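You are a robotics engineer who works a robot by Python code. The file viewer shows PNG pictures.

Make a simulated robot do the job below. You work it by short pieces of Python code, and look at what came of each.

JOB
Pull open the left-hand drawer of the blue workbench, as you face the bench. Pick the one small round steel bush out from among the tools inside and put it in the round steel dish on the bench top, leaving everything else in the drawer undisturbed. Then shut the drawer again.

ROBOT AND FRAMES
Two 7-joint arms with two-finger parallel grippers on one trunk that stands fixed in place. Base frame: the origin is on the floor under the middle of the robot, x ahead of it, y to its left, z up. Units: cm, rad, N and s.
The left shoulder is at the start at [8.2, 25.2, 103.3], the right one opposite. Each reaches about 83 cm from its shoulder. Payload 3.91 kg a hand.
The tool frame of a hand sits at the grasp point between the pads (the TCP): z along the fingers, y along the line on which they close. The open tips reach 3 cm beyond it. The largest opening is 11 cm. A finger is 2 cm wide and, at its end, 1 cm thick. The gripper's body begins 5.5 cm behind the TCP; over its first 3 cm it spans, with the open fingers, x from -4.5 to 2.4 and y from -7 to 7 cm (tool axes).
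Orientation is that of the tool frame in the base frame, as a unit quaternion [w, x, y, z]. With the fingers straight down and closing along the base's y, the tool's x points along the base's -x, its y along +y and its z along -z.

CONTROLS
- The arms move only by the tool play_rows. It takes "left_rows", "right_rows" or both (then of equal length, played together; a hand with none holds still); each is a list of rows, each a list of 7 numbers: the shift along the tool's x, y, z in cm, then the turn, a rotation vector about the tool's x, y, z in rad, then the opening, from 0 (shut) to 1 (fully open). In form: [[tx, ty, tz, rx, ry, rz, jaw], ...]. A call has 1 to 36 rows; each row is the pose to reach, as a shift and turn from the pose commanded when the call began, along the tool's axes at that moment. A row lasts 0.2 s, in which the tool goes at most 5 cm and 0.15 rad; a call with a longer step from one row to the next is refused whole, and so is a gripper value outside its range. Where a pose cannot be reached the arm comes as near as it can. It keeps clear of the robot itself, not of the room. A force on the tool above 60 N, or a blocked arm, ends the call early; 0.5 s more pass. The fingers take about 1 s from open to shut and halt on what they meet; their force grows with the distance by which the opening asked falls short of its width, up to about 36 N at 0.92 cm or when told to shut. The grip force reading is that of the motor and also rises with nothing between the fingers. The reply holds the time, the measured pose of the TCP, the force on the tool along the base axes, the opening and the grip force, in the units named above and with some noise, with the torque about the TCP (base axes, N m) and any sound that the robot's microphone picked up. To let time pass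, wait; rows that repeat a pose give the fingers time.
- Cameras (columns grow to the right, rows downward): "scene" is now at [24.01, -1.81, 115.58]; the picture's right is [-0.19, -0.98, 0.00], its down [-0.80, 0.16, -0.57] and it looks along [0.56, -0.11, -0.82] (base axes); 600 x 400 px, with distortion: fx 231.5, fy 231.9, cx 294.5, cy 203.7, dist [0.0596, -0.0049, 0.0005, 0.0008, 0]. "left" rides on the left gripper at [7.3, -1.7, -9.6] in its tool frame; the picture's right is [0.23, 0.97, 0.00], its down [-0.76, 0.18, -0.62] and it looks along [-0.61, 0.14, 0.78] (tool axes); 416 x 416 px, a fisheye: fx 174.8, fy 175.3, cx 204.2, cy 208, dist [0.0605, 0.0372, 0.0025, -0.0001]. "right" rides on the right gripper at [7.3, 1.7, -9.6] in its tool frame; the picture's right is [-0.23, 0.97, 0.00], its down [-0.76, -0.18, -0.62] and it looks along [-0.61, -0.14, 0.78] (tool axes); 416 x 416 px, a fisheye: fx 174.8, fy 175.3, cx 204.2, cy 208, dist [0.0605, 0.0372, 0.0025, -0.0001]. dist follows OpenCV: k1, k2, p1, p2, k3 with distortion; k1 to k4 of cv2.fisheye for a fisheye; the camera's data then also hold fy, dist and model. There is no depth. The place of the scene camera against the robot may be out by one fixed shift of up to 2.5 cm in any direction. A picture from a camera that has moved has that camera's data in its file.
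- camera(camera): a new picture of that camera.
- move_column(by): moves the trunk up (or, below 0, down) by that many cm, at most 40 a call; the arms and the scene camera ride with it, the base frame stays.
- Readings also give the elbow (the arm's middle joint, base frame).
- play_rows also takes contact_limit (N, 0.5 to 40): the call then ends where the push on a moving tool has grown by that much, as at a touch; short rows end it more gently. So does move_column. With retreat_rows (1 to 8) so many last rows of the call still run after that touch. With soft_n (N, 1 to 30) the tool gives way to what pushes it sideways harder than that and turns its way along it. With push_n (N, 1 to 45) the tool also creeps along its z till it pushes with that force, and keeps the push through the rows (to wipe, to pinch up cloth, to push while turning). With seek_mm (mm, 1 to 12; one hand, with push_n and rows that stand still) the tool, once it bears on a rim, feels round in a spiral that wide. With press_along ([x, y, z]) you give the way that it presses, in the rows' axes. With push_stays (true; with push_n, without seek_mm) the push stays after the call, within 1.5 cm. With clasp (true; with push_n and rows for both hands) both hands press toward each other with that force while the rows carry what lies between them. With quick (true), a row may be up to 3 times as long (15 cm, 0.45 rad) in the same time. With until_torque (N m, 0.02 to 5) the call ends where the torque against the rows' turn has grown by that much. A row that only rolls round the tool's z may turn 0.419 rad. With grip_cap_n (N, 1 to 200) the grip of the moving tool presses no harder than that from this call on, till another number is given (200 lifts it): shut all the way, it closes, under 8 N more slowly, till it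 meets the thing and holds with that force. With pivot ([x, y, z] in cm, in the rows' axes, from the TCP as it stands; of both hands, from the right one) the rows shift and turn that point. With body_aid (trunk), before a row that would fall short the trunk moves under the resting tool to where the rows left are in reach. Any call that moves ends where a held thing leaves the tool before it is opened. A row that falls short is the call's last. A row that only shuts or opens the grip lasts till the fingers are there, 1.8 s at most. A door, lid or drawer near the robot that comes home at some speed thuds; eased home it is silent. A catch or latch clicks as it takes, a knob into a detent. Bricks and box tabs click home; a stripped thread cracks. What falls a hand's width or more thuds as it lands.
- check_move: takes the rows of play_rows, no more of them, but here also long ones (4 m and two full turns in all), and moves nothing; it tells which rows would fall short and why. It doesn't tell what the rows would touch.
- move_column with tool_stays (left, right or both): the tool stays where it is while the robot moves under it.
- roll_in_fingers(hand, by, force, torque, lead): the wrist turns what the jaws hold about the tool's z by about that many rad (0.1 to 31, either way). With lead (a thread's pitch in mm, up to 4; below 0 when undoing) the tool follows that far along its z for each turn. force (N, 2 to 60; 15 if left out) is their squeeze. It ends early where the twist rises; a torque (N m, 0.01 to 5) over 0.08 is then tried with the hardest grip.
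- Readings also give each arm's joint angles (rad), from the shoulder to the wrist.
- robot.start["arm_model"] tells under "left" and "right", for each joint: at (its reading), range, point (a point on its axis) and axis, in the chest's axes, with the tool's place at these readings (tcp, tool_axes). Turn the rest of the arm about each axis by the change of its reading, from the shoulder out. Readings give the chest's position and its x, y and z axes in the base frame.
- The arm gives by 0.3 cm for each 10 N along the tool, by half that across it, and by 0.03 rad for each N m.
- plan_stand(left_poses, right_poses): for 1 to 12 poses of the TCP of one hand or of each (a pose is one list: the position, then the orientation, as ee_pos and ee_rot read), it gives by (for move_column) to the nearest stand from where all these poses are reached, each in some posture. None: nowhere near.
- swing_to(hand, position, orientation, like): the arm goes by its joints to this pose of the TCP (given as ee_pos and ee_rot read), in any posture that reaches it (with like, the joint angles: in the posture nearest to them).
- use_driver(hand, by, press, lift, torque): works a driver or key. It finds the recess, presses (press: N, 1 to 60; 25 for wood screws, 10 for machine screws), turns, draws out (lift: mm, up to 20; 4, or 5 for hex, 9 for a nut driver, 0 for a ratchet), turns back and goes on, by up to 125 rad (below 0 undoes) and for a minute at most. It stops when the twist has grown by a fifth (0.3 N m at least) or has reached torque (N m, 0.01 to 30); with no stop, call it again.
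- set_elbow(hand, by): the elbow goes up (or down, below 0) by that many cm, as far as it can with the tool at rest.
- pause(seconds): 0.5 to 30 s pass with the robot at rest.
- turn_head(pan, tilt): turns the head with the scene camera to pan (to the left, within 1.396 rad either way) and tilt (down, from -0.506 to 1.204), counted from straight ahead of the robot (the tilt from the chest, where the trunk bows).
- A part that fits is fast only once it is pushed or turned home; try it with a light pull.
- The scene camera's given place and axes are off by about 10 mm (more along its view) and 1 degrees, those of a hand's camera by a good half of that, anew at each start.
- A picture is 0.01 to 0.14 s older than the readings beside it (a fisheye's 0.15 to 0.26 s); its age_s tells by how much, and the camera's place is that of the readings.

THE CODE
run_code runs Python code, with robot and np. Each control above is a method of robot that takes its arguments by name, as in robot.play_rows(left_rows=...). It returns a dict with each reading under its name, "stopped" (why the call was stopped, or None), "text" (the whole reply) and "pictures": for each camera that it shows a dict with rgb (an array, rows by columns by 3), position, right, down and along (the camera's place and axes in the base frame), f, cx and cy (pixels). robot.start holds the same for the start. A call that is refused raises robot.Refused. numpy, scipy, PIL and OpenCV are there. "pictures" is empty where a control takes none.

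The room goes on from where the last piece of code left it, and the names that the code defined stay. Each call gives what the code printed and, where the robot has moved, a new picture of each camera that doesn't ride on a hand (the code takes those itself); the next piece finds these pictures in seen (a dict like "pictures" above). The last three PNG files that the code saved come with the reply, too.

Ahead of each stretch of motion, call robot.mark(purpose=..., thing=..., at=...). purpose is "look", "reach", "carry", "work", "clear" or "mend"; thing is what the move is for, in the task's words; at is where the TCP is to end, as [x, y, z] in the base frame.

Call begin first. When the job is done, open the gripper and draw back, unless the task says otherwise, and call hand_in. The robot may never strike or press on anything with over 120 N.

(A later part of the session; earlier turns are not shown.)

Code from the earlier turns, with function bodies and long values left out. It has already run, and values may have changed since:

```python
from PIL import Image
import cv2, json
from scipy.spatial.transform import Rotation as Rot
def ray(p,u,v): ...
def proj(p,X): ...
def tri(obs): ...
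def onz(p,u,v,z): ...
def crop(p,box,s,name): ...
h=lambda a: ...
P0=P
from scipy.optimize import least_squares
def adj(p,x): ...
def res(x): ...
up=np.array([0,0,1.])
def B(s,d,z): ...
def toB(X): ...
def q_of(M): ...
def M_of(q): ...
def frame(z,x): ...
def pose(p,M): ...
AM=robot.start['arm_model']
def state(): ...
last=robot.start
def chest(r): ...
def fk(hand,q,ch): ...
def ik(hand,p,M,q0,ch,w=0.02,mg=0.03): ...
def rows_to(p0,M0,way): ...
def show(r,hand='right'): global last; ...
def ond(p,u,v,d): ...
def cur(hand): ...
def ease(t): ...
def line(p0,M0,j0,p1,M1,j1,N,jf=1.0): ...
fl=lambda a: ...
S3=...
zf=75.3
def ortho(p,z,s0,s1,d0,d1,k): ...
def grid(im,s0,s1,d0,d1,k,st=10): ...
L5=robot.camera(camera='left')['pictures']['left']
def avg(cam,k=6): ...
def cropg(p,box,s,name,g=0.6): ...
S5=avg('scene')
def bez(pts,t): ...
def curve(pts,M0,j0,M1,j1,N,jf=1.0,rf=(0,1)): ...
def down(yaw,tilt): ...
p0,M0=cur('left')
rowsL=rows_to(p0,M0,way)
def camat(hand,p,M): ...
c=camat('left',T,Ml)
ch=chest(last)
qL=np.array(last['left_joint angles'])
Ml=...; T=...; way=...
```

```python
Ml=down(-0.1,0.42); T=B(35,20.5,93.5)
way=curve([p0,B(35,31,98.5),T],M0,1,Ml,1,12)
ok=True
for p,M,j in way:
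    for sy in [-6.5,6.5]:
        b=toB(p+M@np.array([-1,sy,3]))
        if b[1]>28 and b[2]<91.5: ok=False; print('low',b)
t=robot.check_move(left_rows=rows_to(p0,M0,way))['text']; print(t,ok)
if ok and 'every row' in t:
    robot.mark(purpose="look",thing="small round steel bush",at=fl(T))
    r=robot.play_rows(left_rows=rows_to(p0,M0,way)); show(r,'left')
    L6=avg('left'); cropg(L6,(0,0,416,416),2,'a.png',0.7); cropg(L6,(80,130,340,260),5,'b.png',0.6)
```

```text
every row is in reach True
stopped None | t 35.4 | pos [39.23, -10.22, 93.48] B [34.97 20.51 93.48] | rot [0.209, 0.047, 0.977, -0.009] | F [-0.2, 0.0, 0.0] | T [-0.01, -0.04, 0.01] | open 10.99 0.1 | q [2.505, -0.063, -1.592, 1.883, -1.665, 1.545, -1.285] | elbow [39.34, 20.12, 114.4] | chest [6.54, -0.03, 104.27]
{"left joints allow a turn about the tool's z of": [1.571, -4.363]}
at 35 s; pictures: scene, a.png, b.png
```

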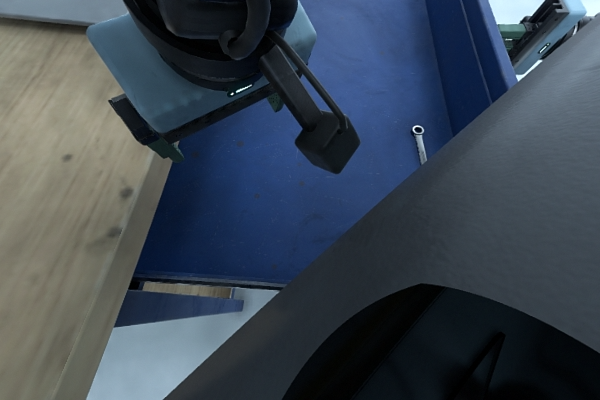

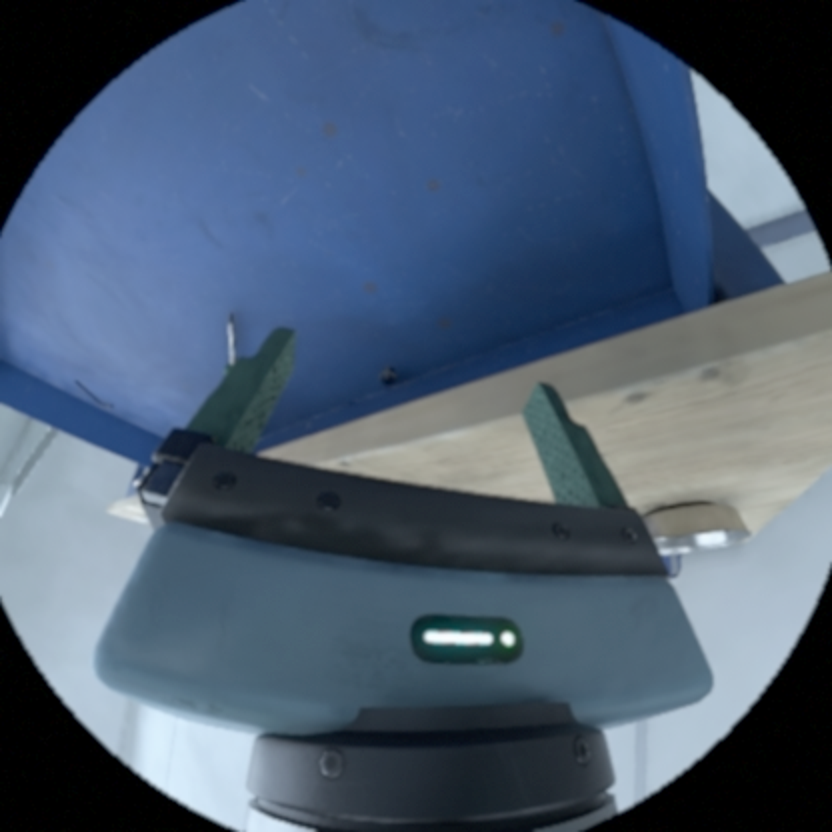

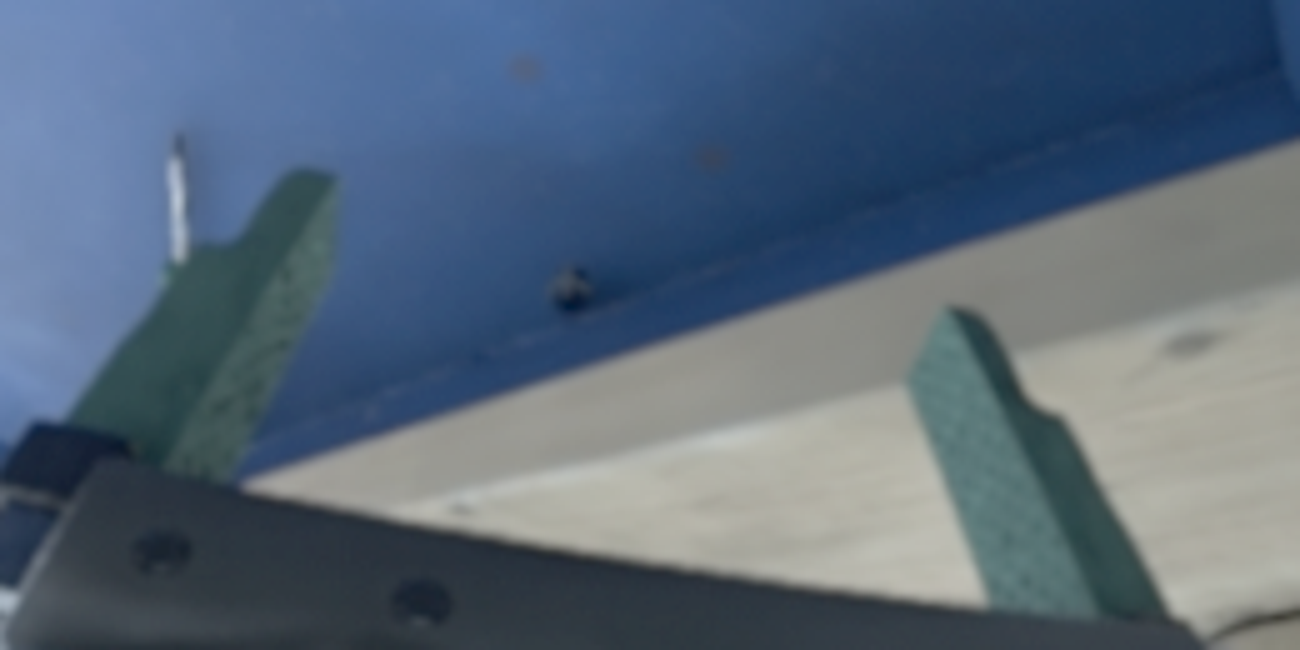

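```python
L6=avg('left',16)
cropg(L6,(180,173,210,203),30,'a.png',0.55)
bx=(10,130,-15,55,8)
q=dict(L6); q['rgb']=(255*(L6['rgb']/255.)**.7).astype(np.uint8)
Image.fromarray(grid(ortho(q,zf,*bx),*bx)).save('b.png')
print(toB(onz(L6,194,187.5,76)))
print(toB(tri([(L6,*h((232,315))),(L5,*h((156,237)))])[0]),toB(tri([(L6,*h((330,130))),(L5,*h((252,80)))])[0]),toB(tri([(L6,*h((434,185))),(L5,*h((314,118)))])[0]),toB(tri([(L6,*h((370,288))),(L5,*h((268,206)))])[0]))
```

```text
[52.89 36.43 76.  ]
[60.63 19.18 75.07] [38.79 14.13 73.89] [35.78 21.78 73.6 ] [46.19 26.3  74.33]
at 35 s; pictures: a.png, b.png
```

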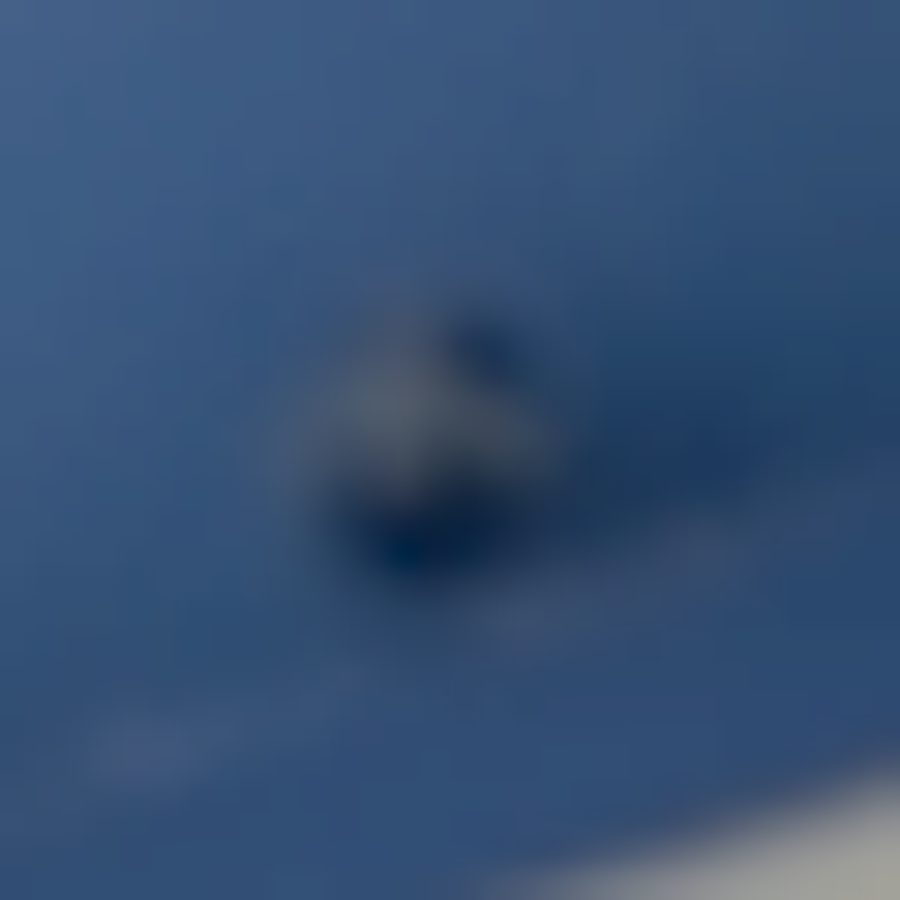

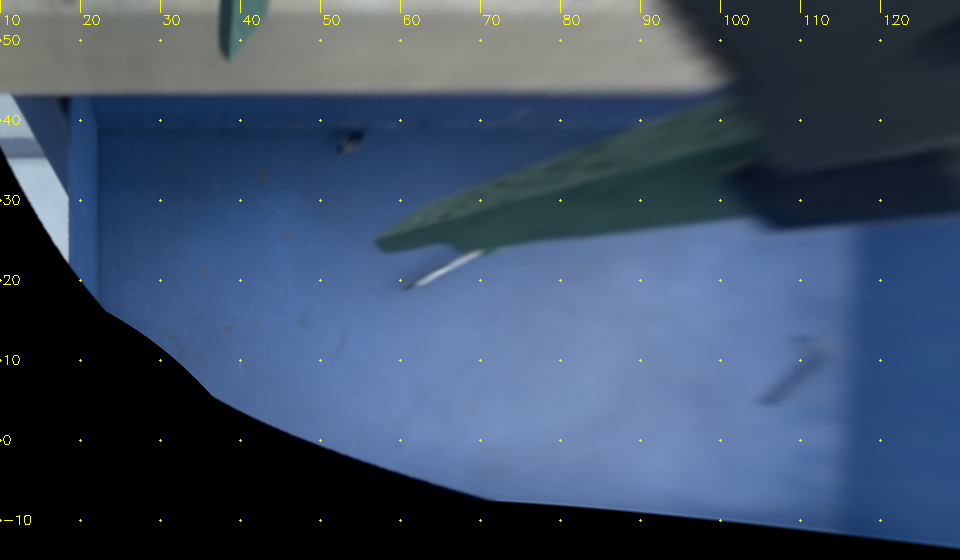

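```python
p0,M0=cur('right'); T=B(69.85,9,79.78)
way=line(p0,M0,0,T,M0,0,22); rows=rows_to(p0,M0,way)
t=robot.check_move(right_rows=rows)['text']; print(t,rows[-1])
if 'every row' in t:
    robot.mark(purpose="work",thing="left-hand drawer",at=fl(T))
    r=robot.play_rows(right_rows=rows,soft_n=6); show(r)
    S7=avg('scene'); cropg(S7,(120,170,360,330),5,'a.png',0.7)
    L7=avg('left'); cropg(L7,(0,0,416,416),2,'b.png',0.8)
```

```text
every row is in reach [0.14849675060957074, -0.15672119898470296, 30.72173936429561, 0.0, 0.0, 0.0, 0.0]
stopped None | t 40.1 | pos [55.71, -43.16, 79.83] B [69.91  8.87 79.83] | rot [0.273, 0.272, 0.653, 0.653] | F [-1.5, -4.2, 1.9] | T [0.02, 0.14, 0.04] | open 1.13 35.6 | q [0.63, 0.869, 0.042, 1.456, 2.436, -0.895, -0.005] | elbow [11.84, -50.57, 82.06] | chest [6.5, -0.06, 104.27]
{"right joints allow a turn about the tool's z of": [3.142, -3.142]}
at 40 s; pictures: scene, a.png, b.png
```

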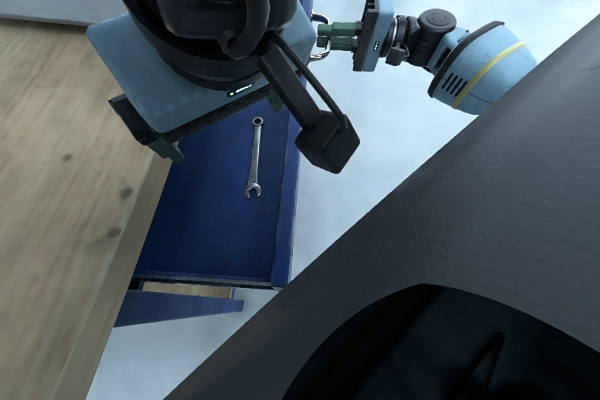

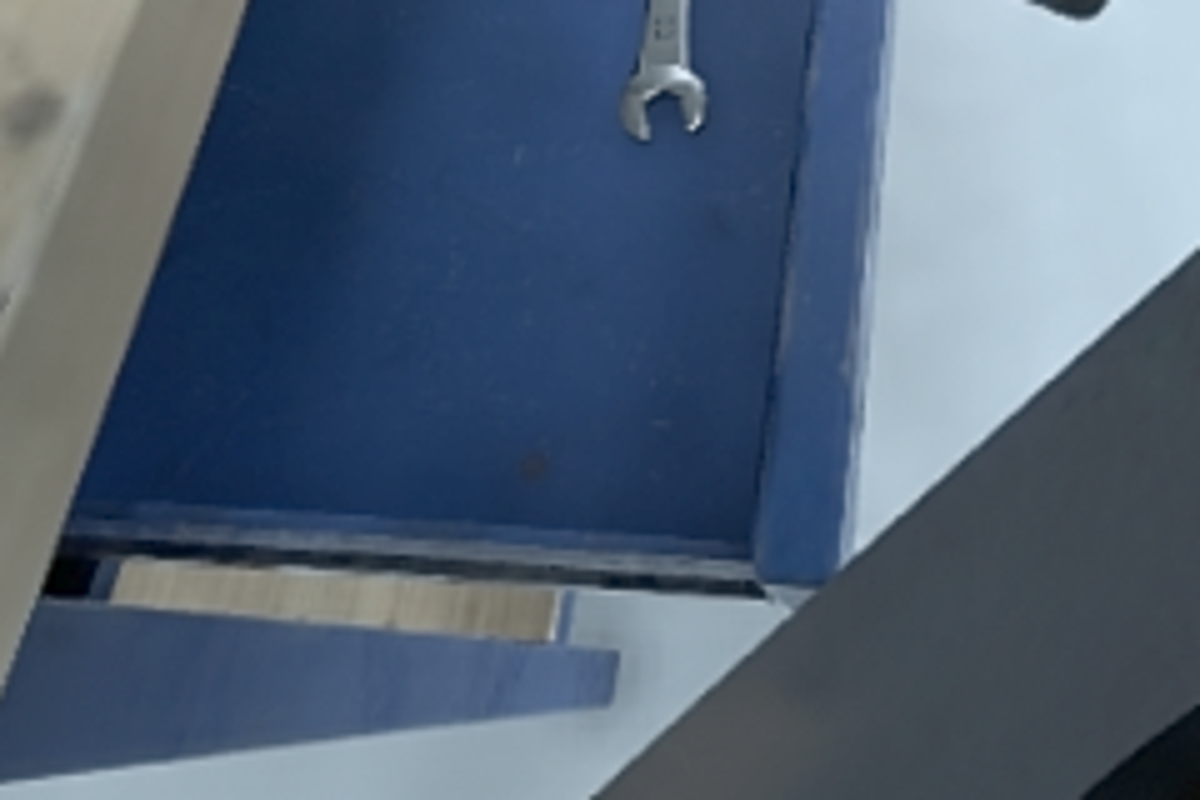

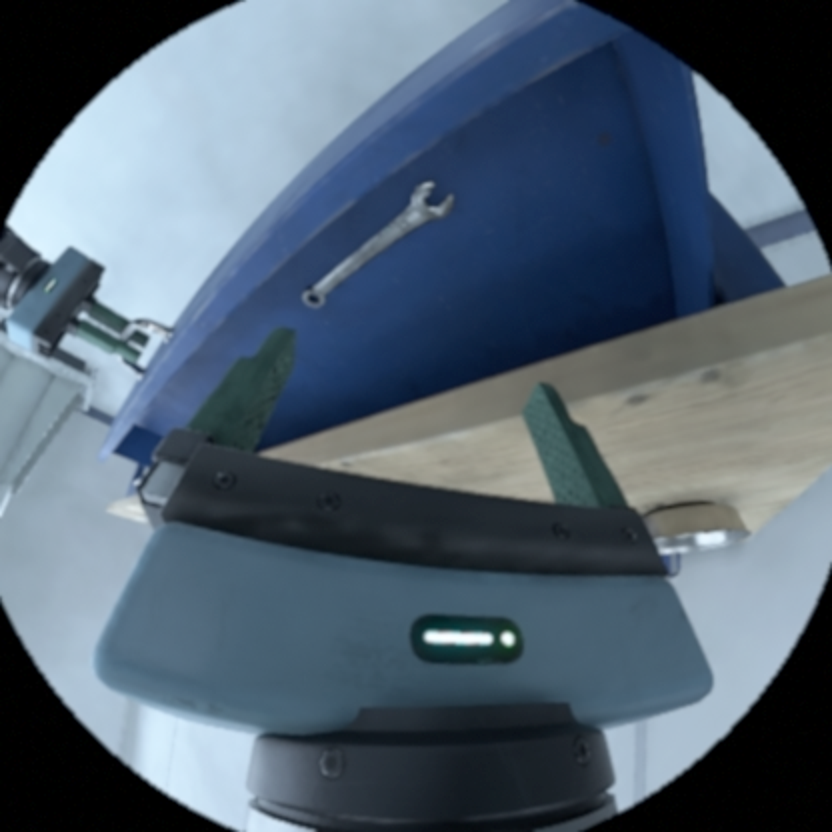

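```python
def box_edges(lo,hi):
    import itertools
    c=np.array(list(itertools.product(*zip(lo,hi)))); E=[]
    for i in range(8):
        for j in range(i):
            if np.sum(c[i]!=c[j])==1: E.append((c[i],c[j]))
    return E
def overlay(p,box,s,items,name,g=0.7):
    im=Image.fromarray((255*(p['rgb']/255.)**g).astype(np.uint8)).crop(box); im=np.array(im.resize((im.width*s,im.height*s),Image.BICUBIC))
    for pos,M,lo,hi,col in items:
        for a,b in box_edges(lo,hi):
            X=pos+(a+(b-a)*np.linspace(0,1,8)[:,None])@M.T
            uv=(proj(p,X)-box[:2]+.5)*s
            cv2.polylines(im,[uv.astype(np.int32)],False,col,1)
    Image.fromarray(im).save(name)
pl,Ml_=cur('left'); pr,Mr_=cur('right')
it=lambda p,M:[(p,M,(-4.5,-7,-8.5),(2.4,7,-5.5),(255,0,0)),(p,M,(-1,-6.5,-4),(1,6.5,3),(255,255,0))]
overlay(S7,(70,0,380,200),4,it(pl,Ml_)+[(pl,Ml_,(7.2,-1.8,-9.7),(7.4,-1.6,-9.5),(0,255,0))],'a.png')
overlay(S7,(300,0,440,90),8,[],'b.png')
overlay(S3,(425,175,545,260),9,[],'c.png')
```

```text
at 40 s; pictures: a.png, b.png, c.png
```

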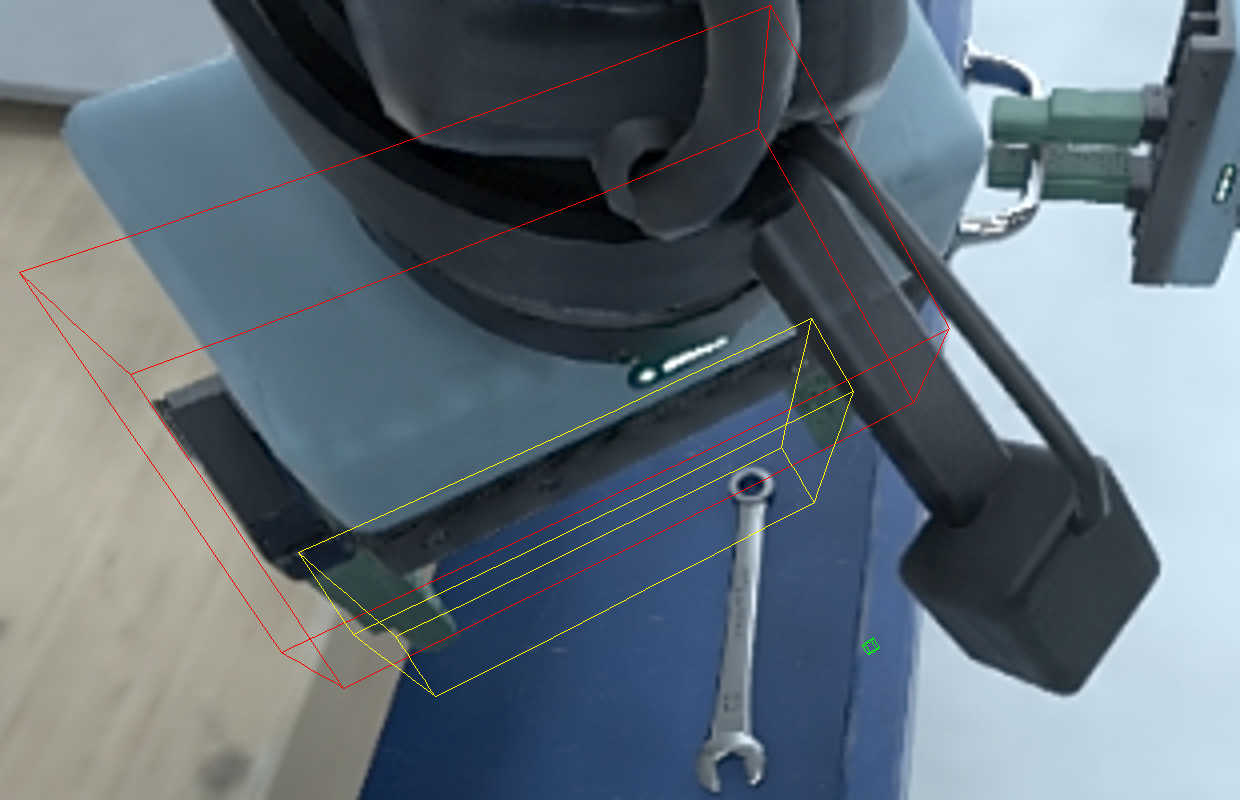

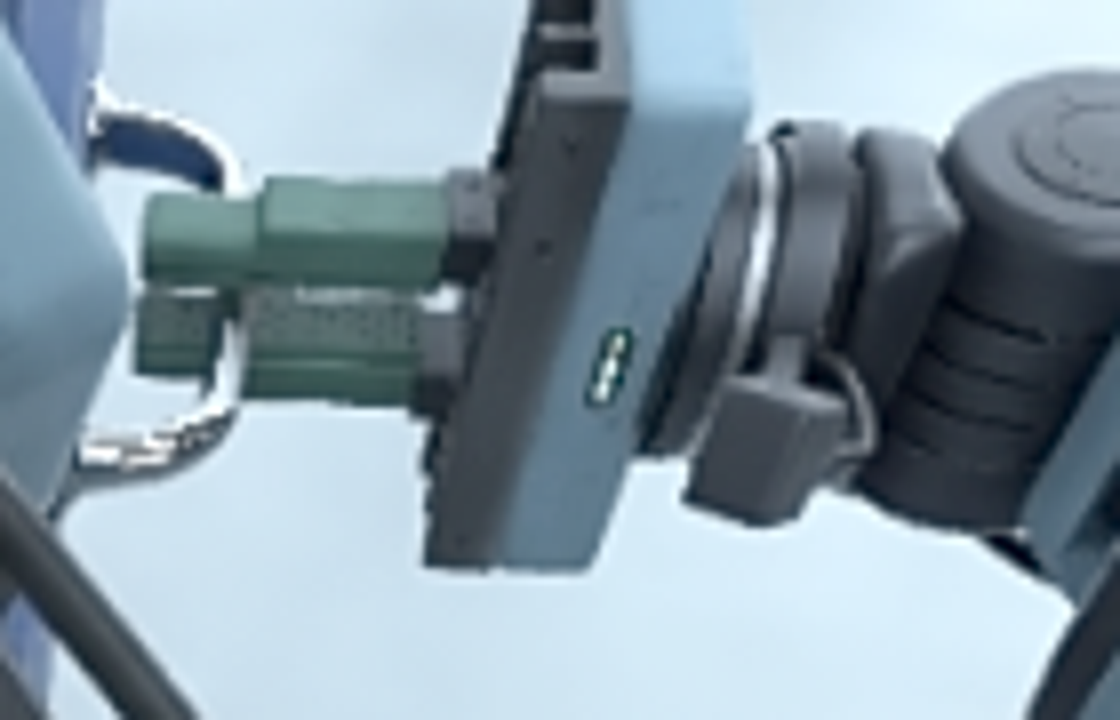

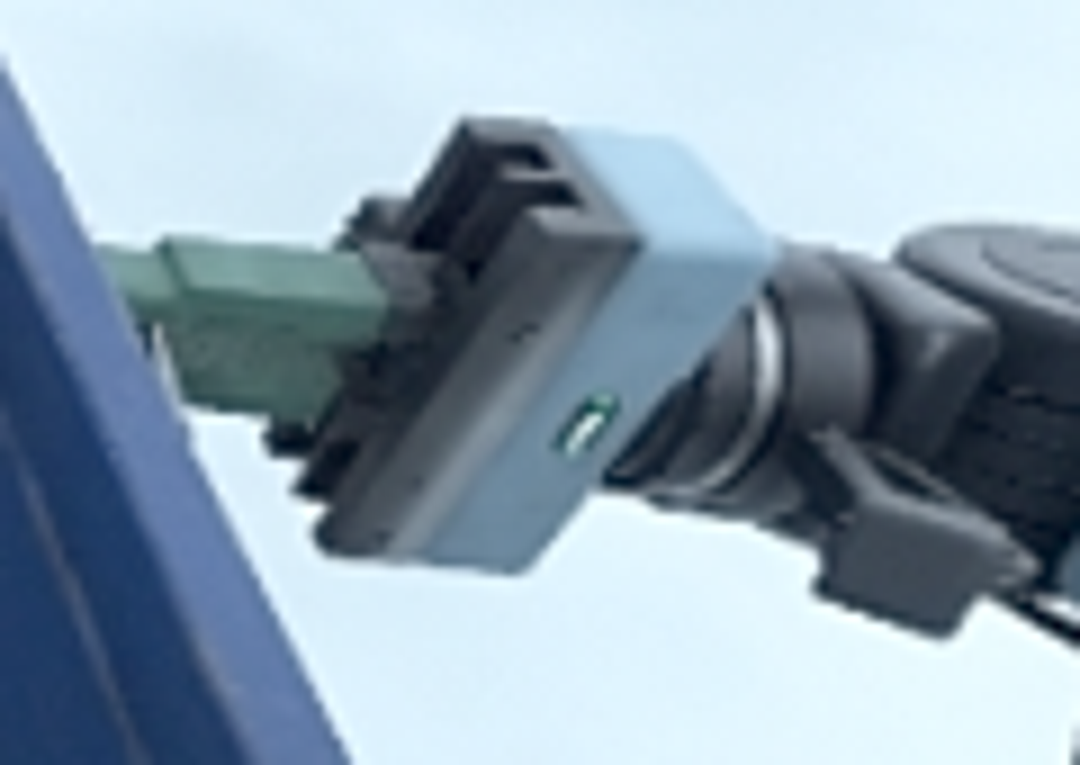

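```python
overlay(L7,(310,240,390,295),12,[],'a.png',1)
overlay(L5,(250,170,340,250),11,[],'b.png',1)
overlay(P0['scene'],(0,60,140,170),8,[],'c.png',1)
ch=chest(robot.start)
for yaw in [0.7,1.0,1.3]:
  for tilt in [0.4,0.6,0.8,1.0]:
    M=down(yaw,tilt); tip=np.array([59.5,23,91.5]); p=tip-M[:,2]*3
    best=min([ik('right',p,M,np.array(s),ch) for s in [[2.3,-0.1,1.46,1.,1.8,1.5,1.2],[2.3,-0.1,1.46,1.,-1.3,-1.5,-1.2],[2.3,-0.1,-1.46,1.,1.3,-1.5,1.2],[2.3,-0.1,-1.46,1.,-1.8,1.5,-1.2]]],key=lambda a:a[1])
    print(yaw,tilt,best[0],round(best[1],2),fk('right',best[0],ch)[2][3])
```

```text
0.7 0.4 [ 2.35 -0.37 -1.57  0.79  1.55 -1.26  0.48] 0.72 [ 37.65 -10.29 108.8 ]
0.7 0.6 [ 2.25 -0.26 -1.48  1.06  1.25 -1.19  0.67] 0.0 [ 39.52 -13.85 106.38]
0.7 0.8 [ 2.23 -0.15 -1.55  1.29  1.03 -1.04  0.9 ] 0.0 [ 40.6  -17.24 105.66]
0.7 1.0 [ 2.18 -0.08 -1.59  1.45  0.72 -0.96  1.13] 0.0 [ 41.15 -19.5  103.77]
1.0 0.4 [ 2.34 -0.37 -1.57  0.71  1.69 -1.24  0.09] 0.39 [ 37.68 -10.29 108.62]
1.0 0.6 [ 2.19 -0.22 -1.39  1.03  1.36 -1.15  0.26] 0.0 [ 40.07 -15.17 104.88]
1.0 0.8 [ 2.16 -0.09 -1.46  1.26  1.23 -0.93  0.43] 0.0 [ 41.12 -19.35 103.59]
1.0 1.0 [ 2.13  0.01 -1.53  1.41  1.   -0.71  0.65] 0.0 [ 41.5  -22.37 102.49]
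1.3 0.4 [ 2.33 -0.37 -1.57  0.63  1.83 -1.25 -0.3 ] 0.77 [ 37.73 -10.29 108.34]
1.3 0.6 [ 2.16 -0.24 -1.31  0.89  1.52 -1.18 -0.21] 0.0 [ 39.91 -14.59 104.03]
1.3 0.8 [ 2.05 -0.1  -1.28  1.11  1.44 -1.   -0.15] 0.0 [ 40.92 -18.83 100.7 ]
1.3 1.0 [ 1.97 -0.01 -1.28  1.25  1.4  -0.79 -0.13] 0.0 [ 41.01 -22.01  97.81]
at 40 s; pictures: a.png, b.png, c.png
```

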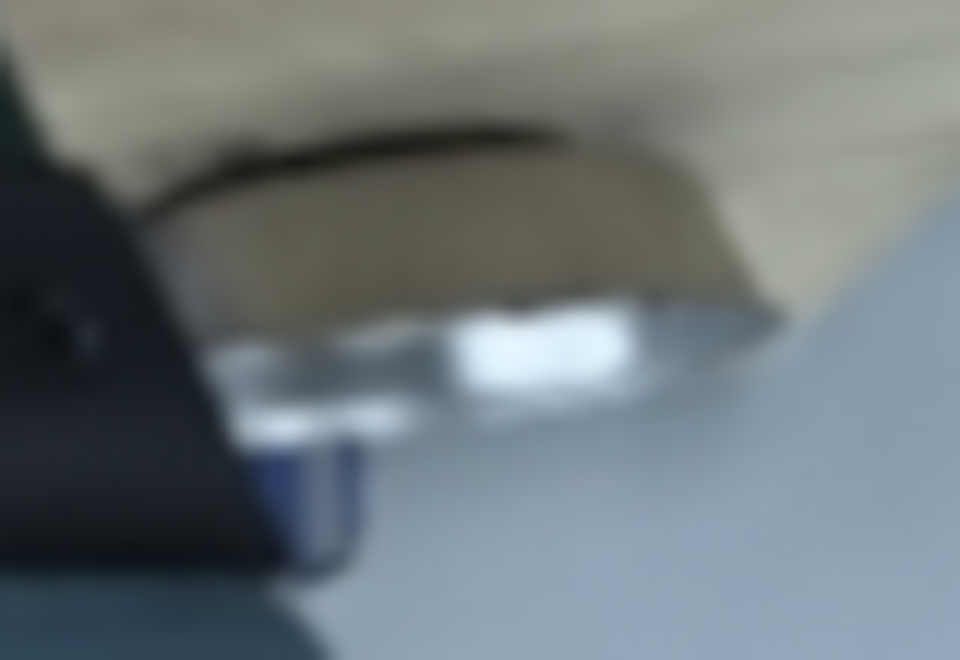

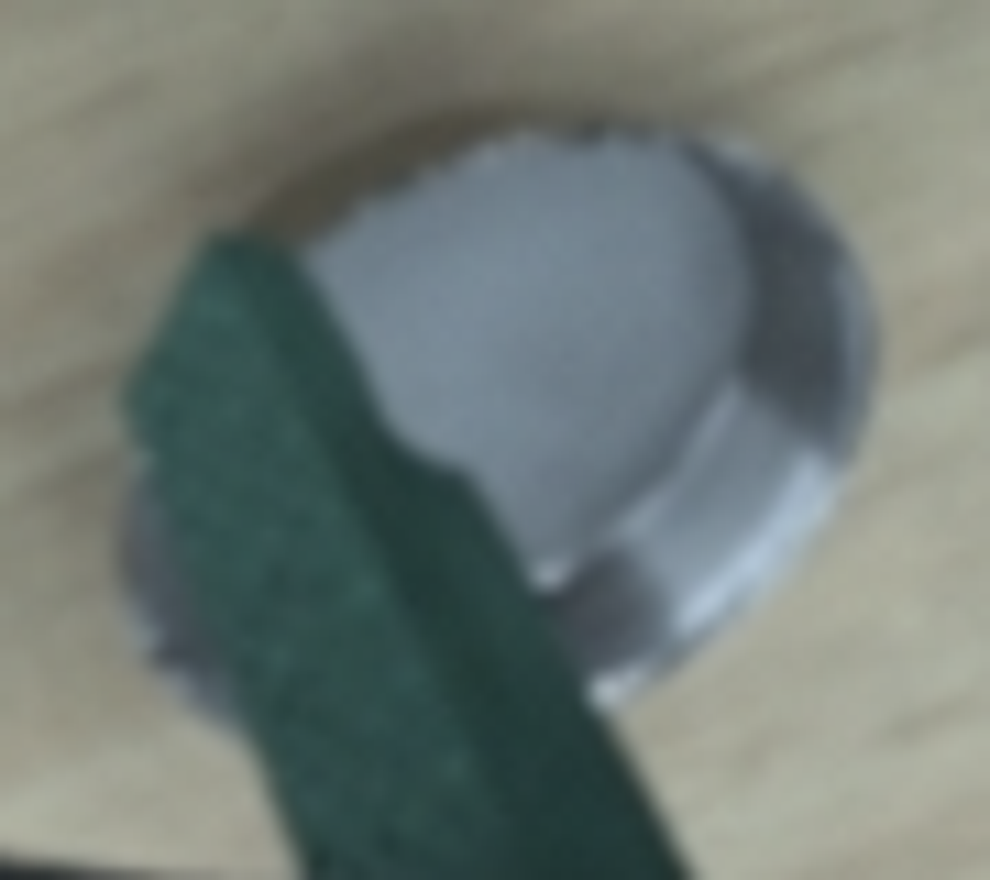

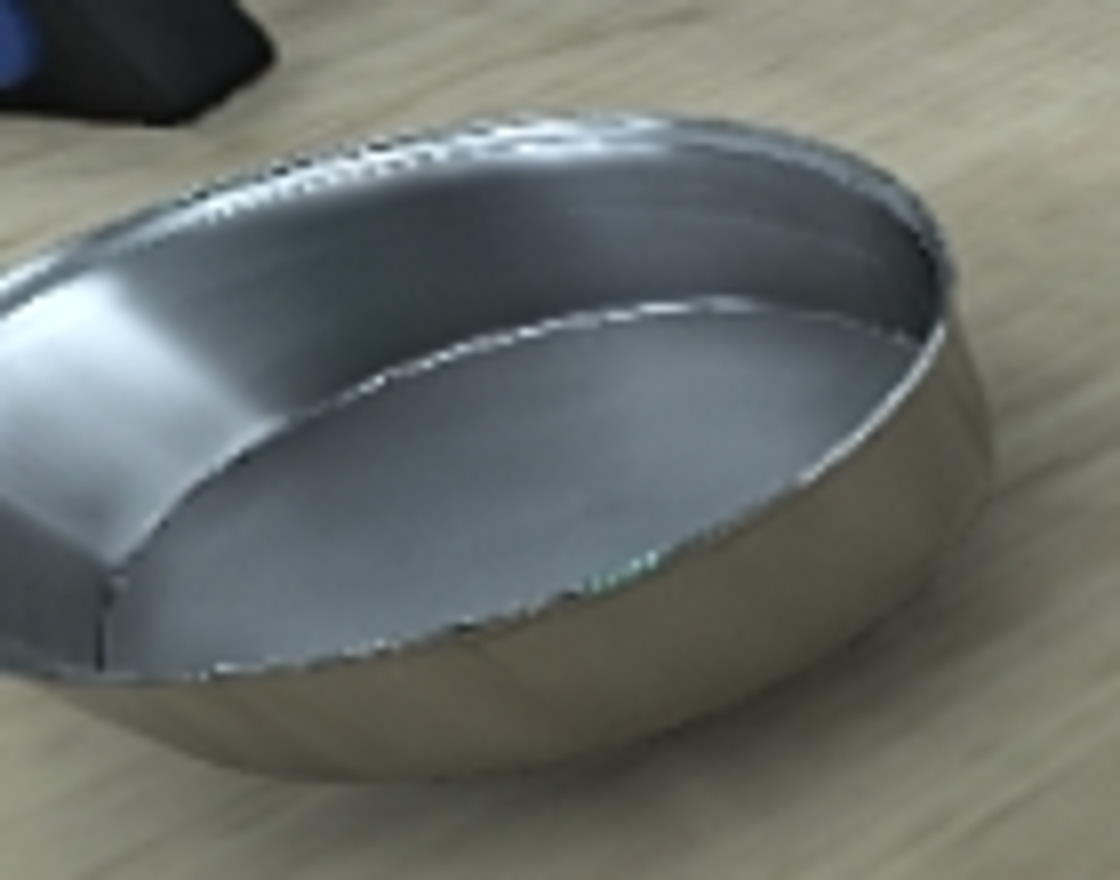

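```python
obs=[(L5,250+u/11-.5,170+v/11-.5) for u,v in [(310,255),(520,135),(700,135),(875,330),(820,500),(610,705),(118,560),(200,705)]]+[(L7,310+u/12-.5,240+v/12-.5) for u,v in [(785,320),(640,300),(450,322),(250,350),(640,400),(400,430)]]
an=np.linspace(0,2*np.pi,1500)
def rs(x):
    C=np.stack([x[0]+x[3]*np.cos(an),x[1]+x[3]*np.sin(an),x[2]+0*an],1)
    return [np.min(np.linalg.norm(proj(p,C)-[u,v],axis=1)) for p,u,v in obs]
o=least_squares(rs,[61,25,93.5,8],diff_step=1e-3); print(o.x,o.fun); dish=o.x
print(toB(dish[:3]))
# park pose for left hand
p0,M0=cur('left')
for T,Mp in [(np.array([33,38,103.]),down(0.2,0.2)),(np.array([30,42,100.]),down(0.3,0.3)),(np.array([36,45,105.]),down(0.3,0.3))]:
    way=curve([p0,p0+up*9+np.array([2,0,0]),np.array([44,15,104.]),T],M0,1,Mp,1,24)
    print(toB(T),robot.check_move(left_rows=rows_to(p0,M0,way))['text'])
    q,er=ik('left',T,Mp,np.array(last['left_joint angles']),chest(last)); print(q,er,fk('left',q,chest(last))[2][3])
    for p,M,j in way:
        for sy in [-6.5,6.5]:
            b=toB(p+M@np.array([-1,sy,3]))
            if b[1]>28 and b[2]<92.5: print('low',b)
```

```text
[60.43 24.08 94.02  7.24] [0.92 0.54 0.04 0.09 0.65 0.49 0.38 0.32 0.18 0.81 0.48 0.56 1.65 0.73]
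[25.7  59.75 94.02]
[ -3.54  50.2  103.  ] left hand would fall short: row 10, 11, 12, 13, 14, 15, 16, 17, 18, 19, 20, 21, 22, 23, 24 (row 10: the arm would meet the robot's body; short by 0.9 cm and 0.0 rad; another posture of the arm reaches the last pose; with body_aid the robot looks for a place from which the rows are in reach)
[ 2.7   1.5  -1.38  2.34 -1.19  1.95 -2.04] 4.285803488119504e-05 [ 12.44  58.13 106.36]
[ -8.49  50.91 100.  ] left hand would fall short: row 10, 11, 12, 13, 14, 15, 16, 17, 18, 19, 20, 21, 22, 23, 24 (row 10: the arm would meet the robot's body; short by 0.4 cm and 0.0 rad; another posture of the arm reaches the last pose; with body_aid the robot looks for a place from which the rows are in reach)
[ 2.71  1.75 -1.4   2.47 -1.32  1.93 -2.11] 5.444287578286217e-05 [  5.45  58.43 102.1 ]
[ -6.36  57.28 105.  ] left hand would fall short: row 10, 11, 12, 13, 14, 15, 16, 17, 18, 19, 20, 21, 22, 23, 24 (row 10: the arm would meet the robot's body; short by 0.8 cm and 0.0 rad; another posture of the arm reaches the last pose; with body_aid the robot looks for a place from which the rows are in reach)
[ 2.94  1.57 -1.62  2.17 -1.38  1.98 -2.23] 0.06037330905659495 [ 10.47  58.42 105.22]
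at 40 s; pictures: scene
```

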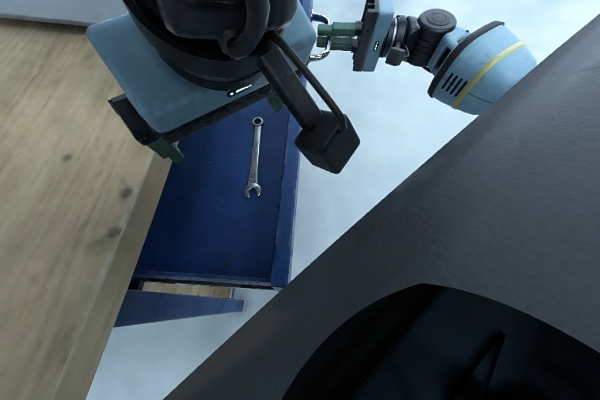

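```python
p0,M0=cur('right'); T=B(69.83,-21.85,79.88)
way=line(p0,M0,0,T,M0,0,22); rows=rows_to(p0,M0,way)
t=robot.check_move(right_rows=rows)['text']; print(t,rows[-1])
if 'every row' in t:
    robot.mark(purpose="work",thing="left-hand drawer",at=fl(T))
    r=robot.play_rows(right_rows=rows,soft_n=6); show(r)
    L8=avg('left',16); cropg(L8,(0,0,416,416),2,'b.png',0.7); cropg(L8,(180,173,210,203),30,'a.png',0.55)
```

```text
every row is in reach [-0.08038262641340038, 0.06661763706910576, -30.724161901846948, 0.0, 0.0, 0.0, 0.0]
stopped None | t 44.9 | pos [34.23, -64.52, 79.83] B [ 69.83 -21.42  79.83] | rot [0.273, 0.27, 0.653, 0.653] | F [4.7, 1.7, 2.6] | T [0.02, 0.03, -0.03] | open 1.13 36.3 | q [0.154, 0.969, 0.668, 0.997, 2.602, -1.635, -0.175] | elbow [3.08, -53.82, 86.44] | chest [6.57, -0.01, 104.27]
{"right joints allow a turn about the tool's z of": [3.316, -2.967]}
at 45 s; pictures: scene, b.png, a.png
```

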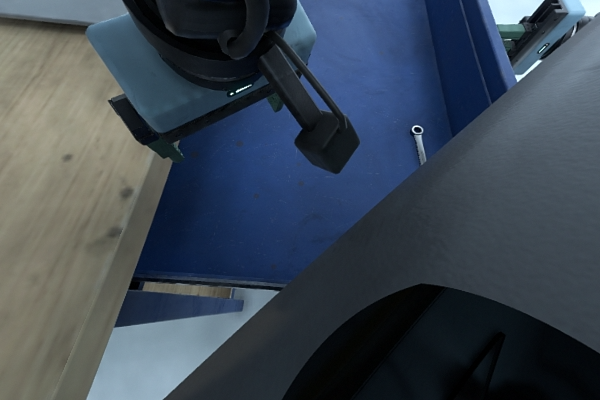

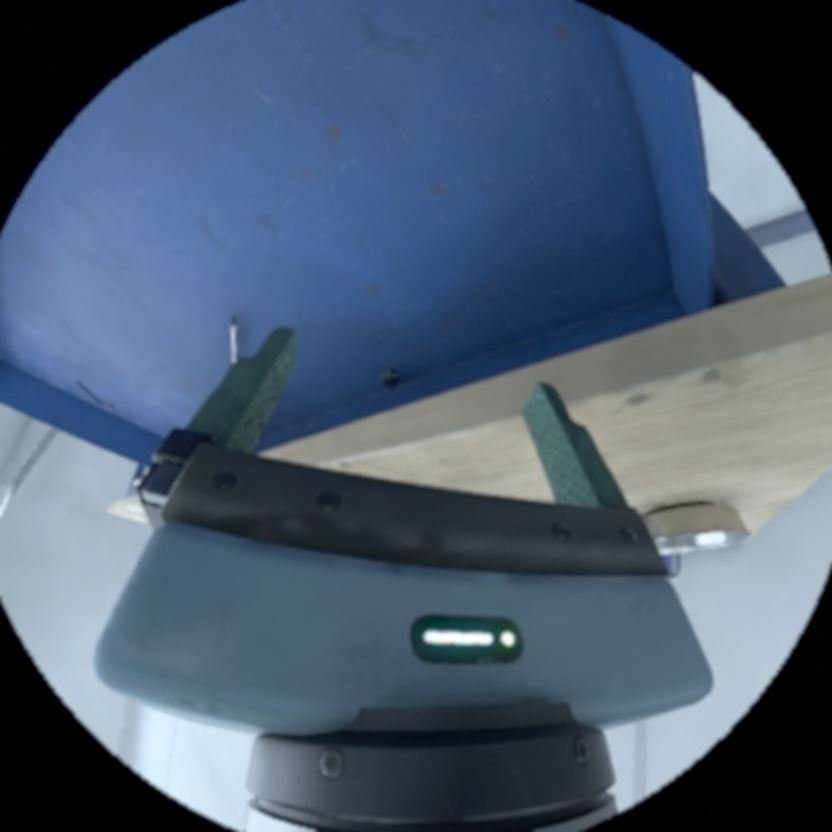

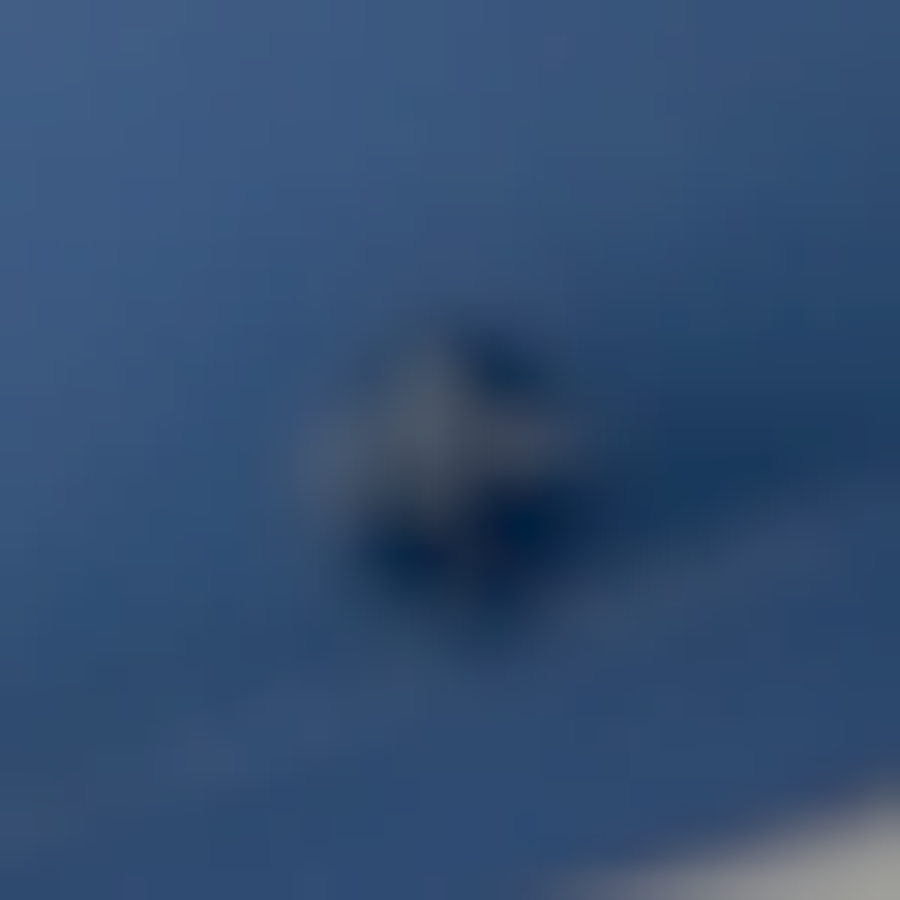

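```python
Mg=lambda t:down(np.pi/4,t)
p0,M0=cur('right'); p0=B(69.83,-21.7,79.85)
way=[(B(69.83,-22.0,79.85),M0,0),(B(69.83,-22.2,79.85),M0,0)]
r=robot.play_rows(right_rows=rows_to(p0,M0,way)); show(r)
p0=B(69.83,-22.1,79.85)
Mm=M0@Rot.from_rotvec(0.55*Rot.from_matrix(M0.T@Mg(0.85)).as_rotvec()).as_matrix()
T=B(65,-17,98)
way=[(p0,M0,.35)]+curve([p0,B(69.8,-29.5,79.8),B(68,-29,82),B(66,-25,97),T],M0,.35,Mm,.35,16,rf=(0.35,1))
rows=rows_to(p0,M0,way)
for (p,M,j) in way: print(toB(p),toB(p+M@[0,-2.9,3]),toB(p+M@[0,-7,-5.5]))
print(robot.check_move(right_rows=rows)['text'])
print(np.max([np.linalg.norm(Rot.from_matrix(a[1].T@b[1]).as_rotvec()) for a,b in zip(way[:-1],way[1:])]))
```

```text
stopped None | t 45.5 | pos [34.22, -64.6, 79.84] B [ 69.88 -21.48  79.84] | rot [0.273, 0.271, 0.652, 0.653] | F [11.3, 6.3, 2.8] | T [0.04, -0.07, 0.01] | open 1.13 35.6 | q [0.182, 0.951, 0.691, 0.986, 2.557, -1.656, -0.157] | elbow [3.24, -53.24, 85.78] | chest [6.47, 0.09, 104.35]
{"right joints allow a turn about the tool's z of": [3.316, -2.967]}
[ 69.83 -22.1   79.85] [ 69.85 -19.1   76.95] [ 69.84 -27.59  72.84]
[ 69.83 -22.43  79.85] [ 69.85 -19.42  76.95] [ 69.84 -27.92  72.84]
[ 69.81 -23.29  79.87] [ 69.83 -20.28  76.97] [ 69.82 -28.77  72.86]
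[ 69.73 -24.44  79.98] [ 69.75 -21.44  77.08] [ 69.75 -29.93  72.97]
[ 69.58 -25.63  80.29] [ 69.6  -22.63  77.39] [ 69.59 -31.12  73.28]
[ 69.31 -26.62  80.95] [ 69.33 -23.62  78.05] [ 69.32 -32.11  73.94]
[ 68.92 -27.23  82.1 ] [ 68.95 -24.23  79.2 ] [ 68.97 -32.73  75.1 ]
[ 68.44 -27.35  83.82] [ 68.53 -24.39  80.88] [ 68.82 -32.94  76.9 ]
[ 67.88 -26.94  86.07] [ 68.1  -24.06  83.06] [ 68.89 -32.7   79.35]
[ 67.29 -26.05  88.67] [ 67.7  -23.26  85.59] [ 69.13 -31.99  82.3 ]
[ 66.71 -24.74  91.35] [ 67.35 -22.06  88.21] [ 69.48 -30.84  85.49]
[ 66.19 -23.14  93.78] [ 67.08 -20.57  90.62] [ 69.89 -29.35  88.58]
[ 65.75 -21.42  95.71] [ 66.9  -18.94  92.56] [ 70.28 -27.66  91.26]
[ 65.42 -19.75  97.  ] [ 66.8  -17.35  93.88] [ 70.62 -25.96  93.31]
[ 65.18 -18.33  97.68] [ 66.76 -15.98  94.61] [ 70.88 -24.47  94.67]
[ 65.05 -17.36  97.94] [ 66.75 -15.04  94.92] [ 71.04 -23.43  95.41]
[ 65. -17.  98.] [ 66.75 -14.7   94.99] [ 71.09 -23.05  95.64]
every row is in reach
0.13347503591901538
at 46 s; pictures: scene
```

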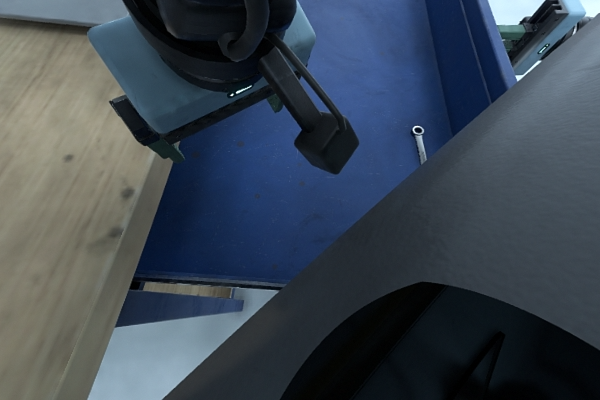

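```python
robot.mark(purpose="clear",thing="handle of the left-hand drawer",at=fl(T))
r=robot.play_rows(right_rows=rows); show(r)
ch=chest(last); q0=np.array(last['right_joint angles'])
def ik_el(hand,p,M,q0,ch,zel):
    rg=np.array(AM[hand]['range']); lo=rg[:,0]+.03; hi=rg[:,1]-.03
    def f(q):
        a,T,pts=fk(hand,q,ch)
        return np.concatenate([a-p,20*Rot.from_matrix(T@M.T).as_rotvec(),[0.05*(pts[3][2]-zel)],0.005*(q-q0)])
    o=least_squares(f,np.clip(q0,lo+1e-4,hi-1e-4),bounds=(lo,hi),max_nfev=100); return o.x,np.linalg.norm(o.fun[:6])
for zel in [96,100,104]:
    q=q0
    for p,M in [(B(53,20,84),Mg(.85)),(B(53,33.7,77.6),Mg(.98))]:
        q,er=ik_el('right',p,M,q,ch,zel); print(zel,q,round(er,2),toB(fk('right',q,ch)[2][3]))
```

```text
stopped None | t 50.8 | pos [33.87, -58.08, 98.02] B [ 65.02 -17.12  98.02] | rot [0.363, -0.077, 0.829, 0.418] | F [-0.3, -0.7, -0.4] | T [0.03, 0.0, 0.01] | open 3.85 0.2 | q [-0.087, 1.086, 1.244, 1.566, 2.321, -1.662, -0.34] | elbow [0.82, -55.9, 92.31] | chest [6.53, 0.03, 104.54]
{"right joints allow a turn about the tool's z of": [3.665, -2.793]}
96 [-0.18  2.29  0.28  2.18  2.83  0.12 -1.03] 0.11 [ 53.46 -16.76 117.62]
96 [-0.76  2.48  0.77  1.79  2.83  0.23 -1.06] 0.07 [ 56.22  -6.   107.38]
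100 [-0.18  2.29  0.27  2.18  2.83  0.12 -1.03] 0.09 [ 53.45 -16.73 117.66]
100 [-0.75  2.48  0.77  1.79  2.83  0.23 -1.06] 0.05 [ 56.2   -5.96 107.44]
104 [-0.18  2.29  0.27  2.18  2.83  0.12 -1.03] 0.07 [ 53.43 -16.7  117.71]
104 [-0.75  2.48  0.76  1.79  2.83  0.23 -1.06] 0.02 [ 56.19  -5.91 107.51]
at 51 s; pictures: scene
```

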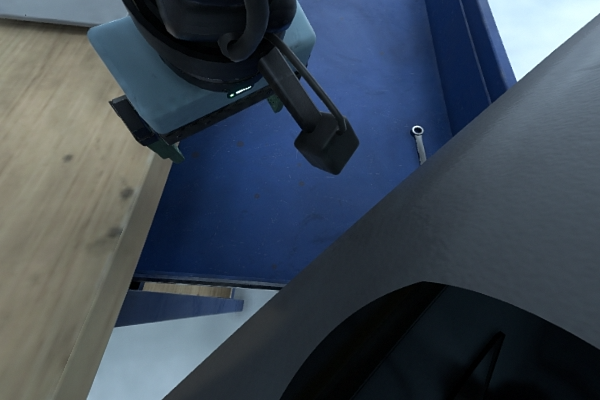

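```python
R9=avg('right',8); cropg(R9,(0,0,416,416),2,'a.png',0.8)
for zel in [96,100,104,108]:
    q=np.array([1.8,0.8,-1.2,2.0,1.0,-0.6,1.0])
    for p,M in [(B(53,20,84),Mg(.85)),(B(53,33.7,77.6),Mg(.98))]:
        q,er=ik_el('right',p,M,q,ch,zel); print(zel,q,round(er,2),toB(fk('right',q,ch)[2][3]))
```

```text
96 [ 1.49  1.22 -1.03  2.18  1.22 -0.77  0.16] 0.0 [ 53.41 -25.13  96.  ]
96 [ 1.86  0.84 -1.63  1.79  0.86 -0.4   0.52] 0.0 [ 56.17 -11.76  96.  ]
100 [ 1.87  1.26 -1.47  2.18  1.22 -0.64  0.23] 0.0 [ 54.22 -24.92 100.  ]
100 [ 2.06  0.82 -1.91  1.79  0.68 -0.3   0.84] 0.0 [ 56.78 -10.33 100.  ]
104 [ 2.29  1.24 -1.95  2.18  1.21 -0.51  0.32] 0.0 [ 54.7  -24.17 104.  ]
104 [ 2.25  0.75 -2.16  1.79  0.26 -0.22  1.39] 0.0 [ 56.79  -8.3  104.  ]
108 [ 2.61  1.17 -2.33  2.18  1.16 -0.37  0.45] 0.0 [ 54.86 -22.87 108.  ]
108 [ 2.41  0.64 -2.41  1.79 -0.37 -0.23  2.17] 0.0 [ 56.05  -5.54 107.99]
at 51 s; pictures: a.png
```

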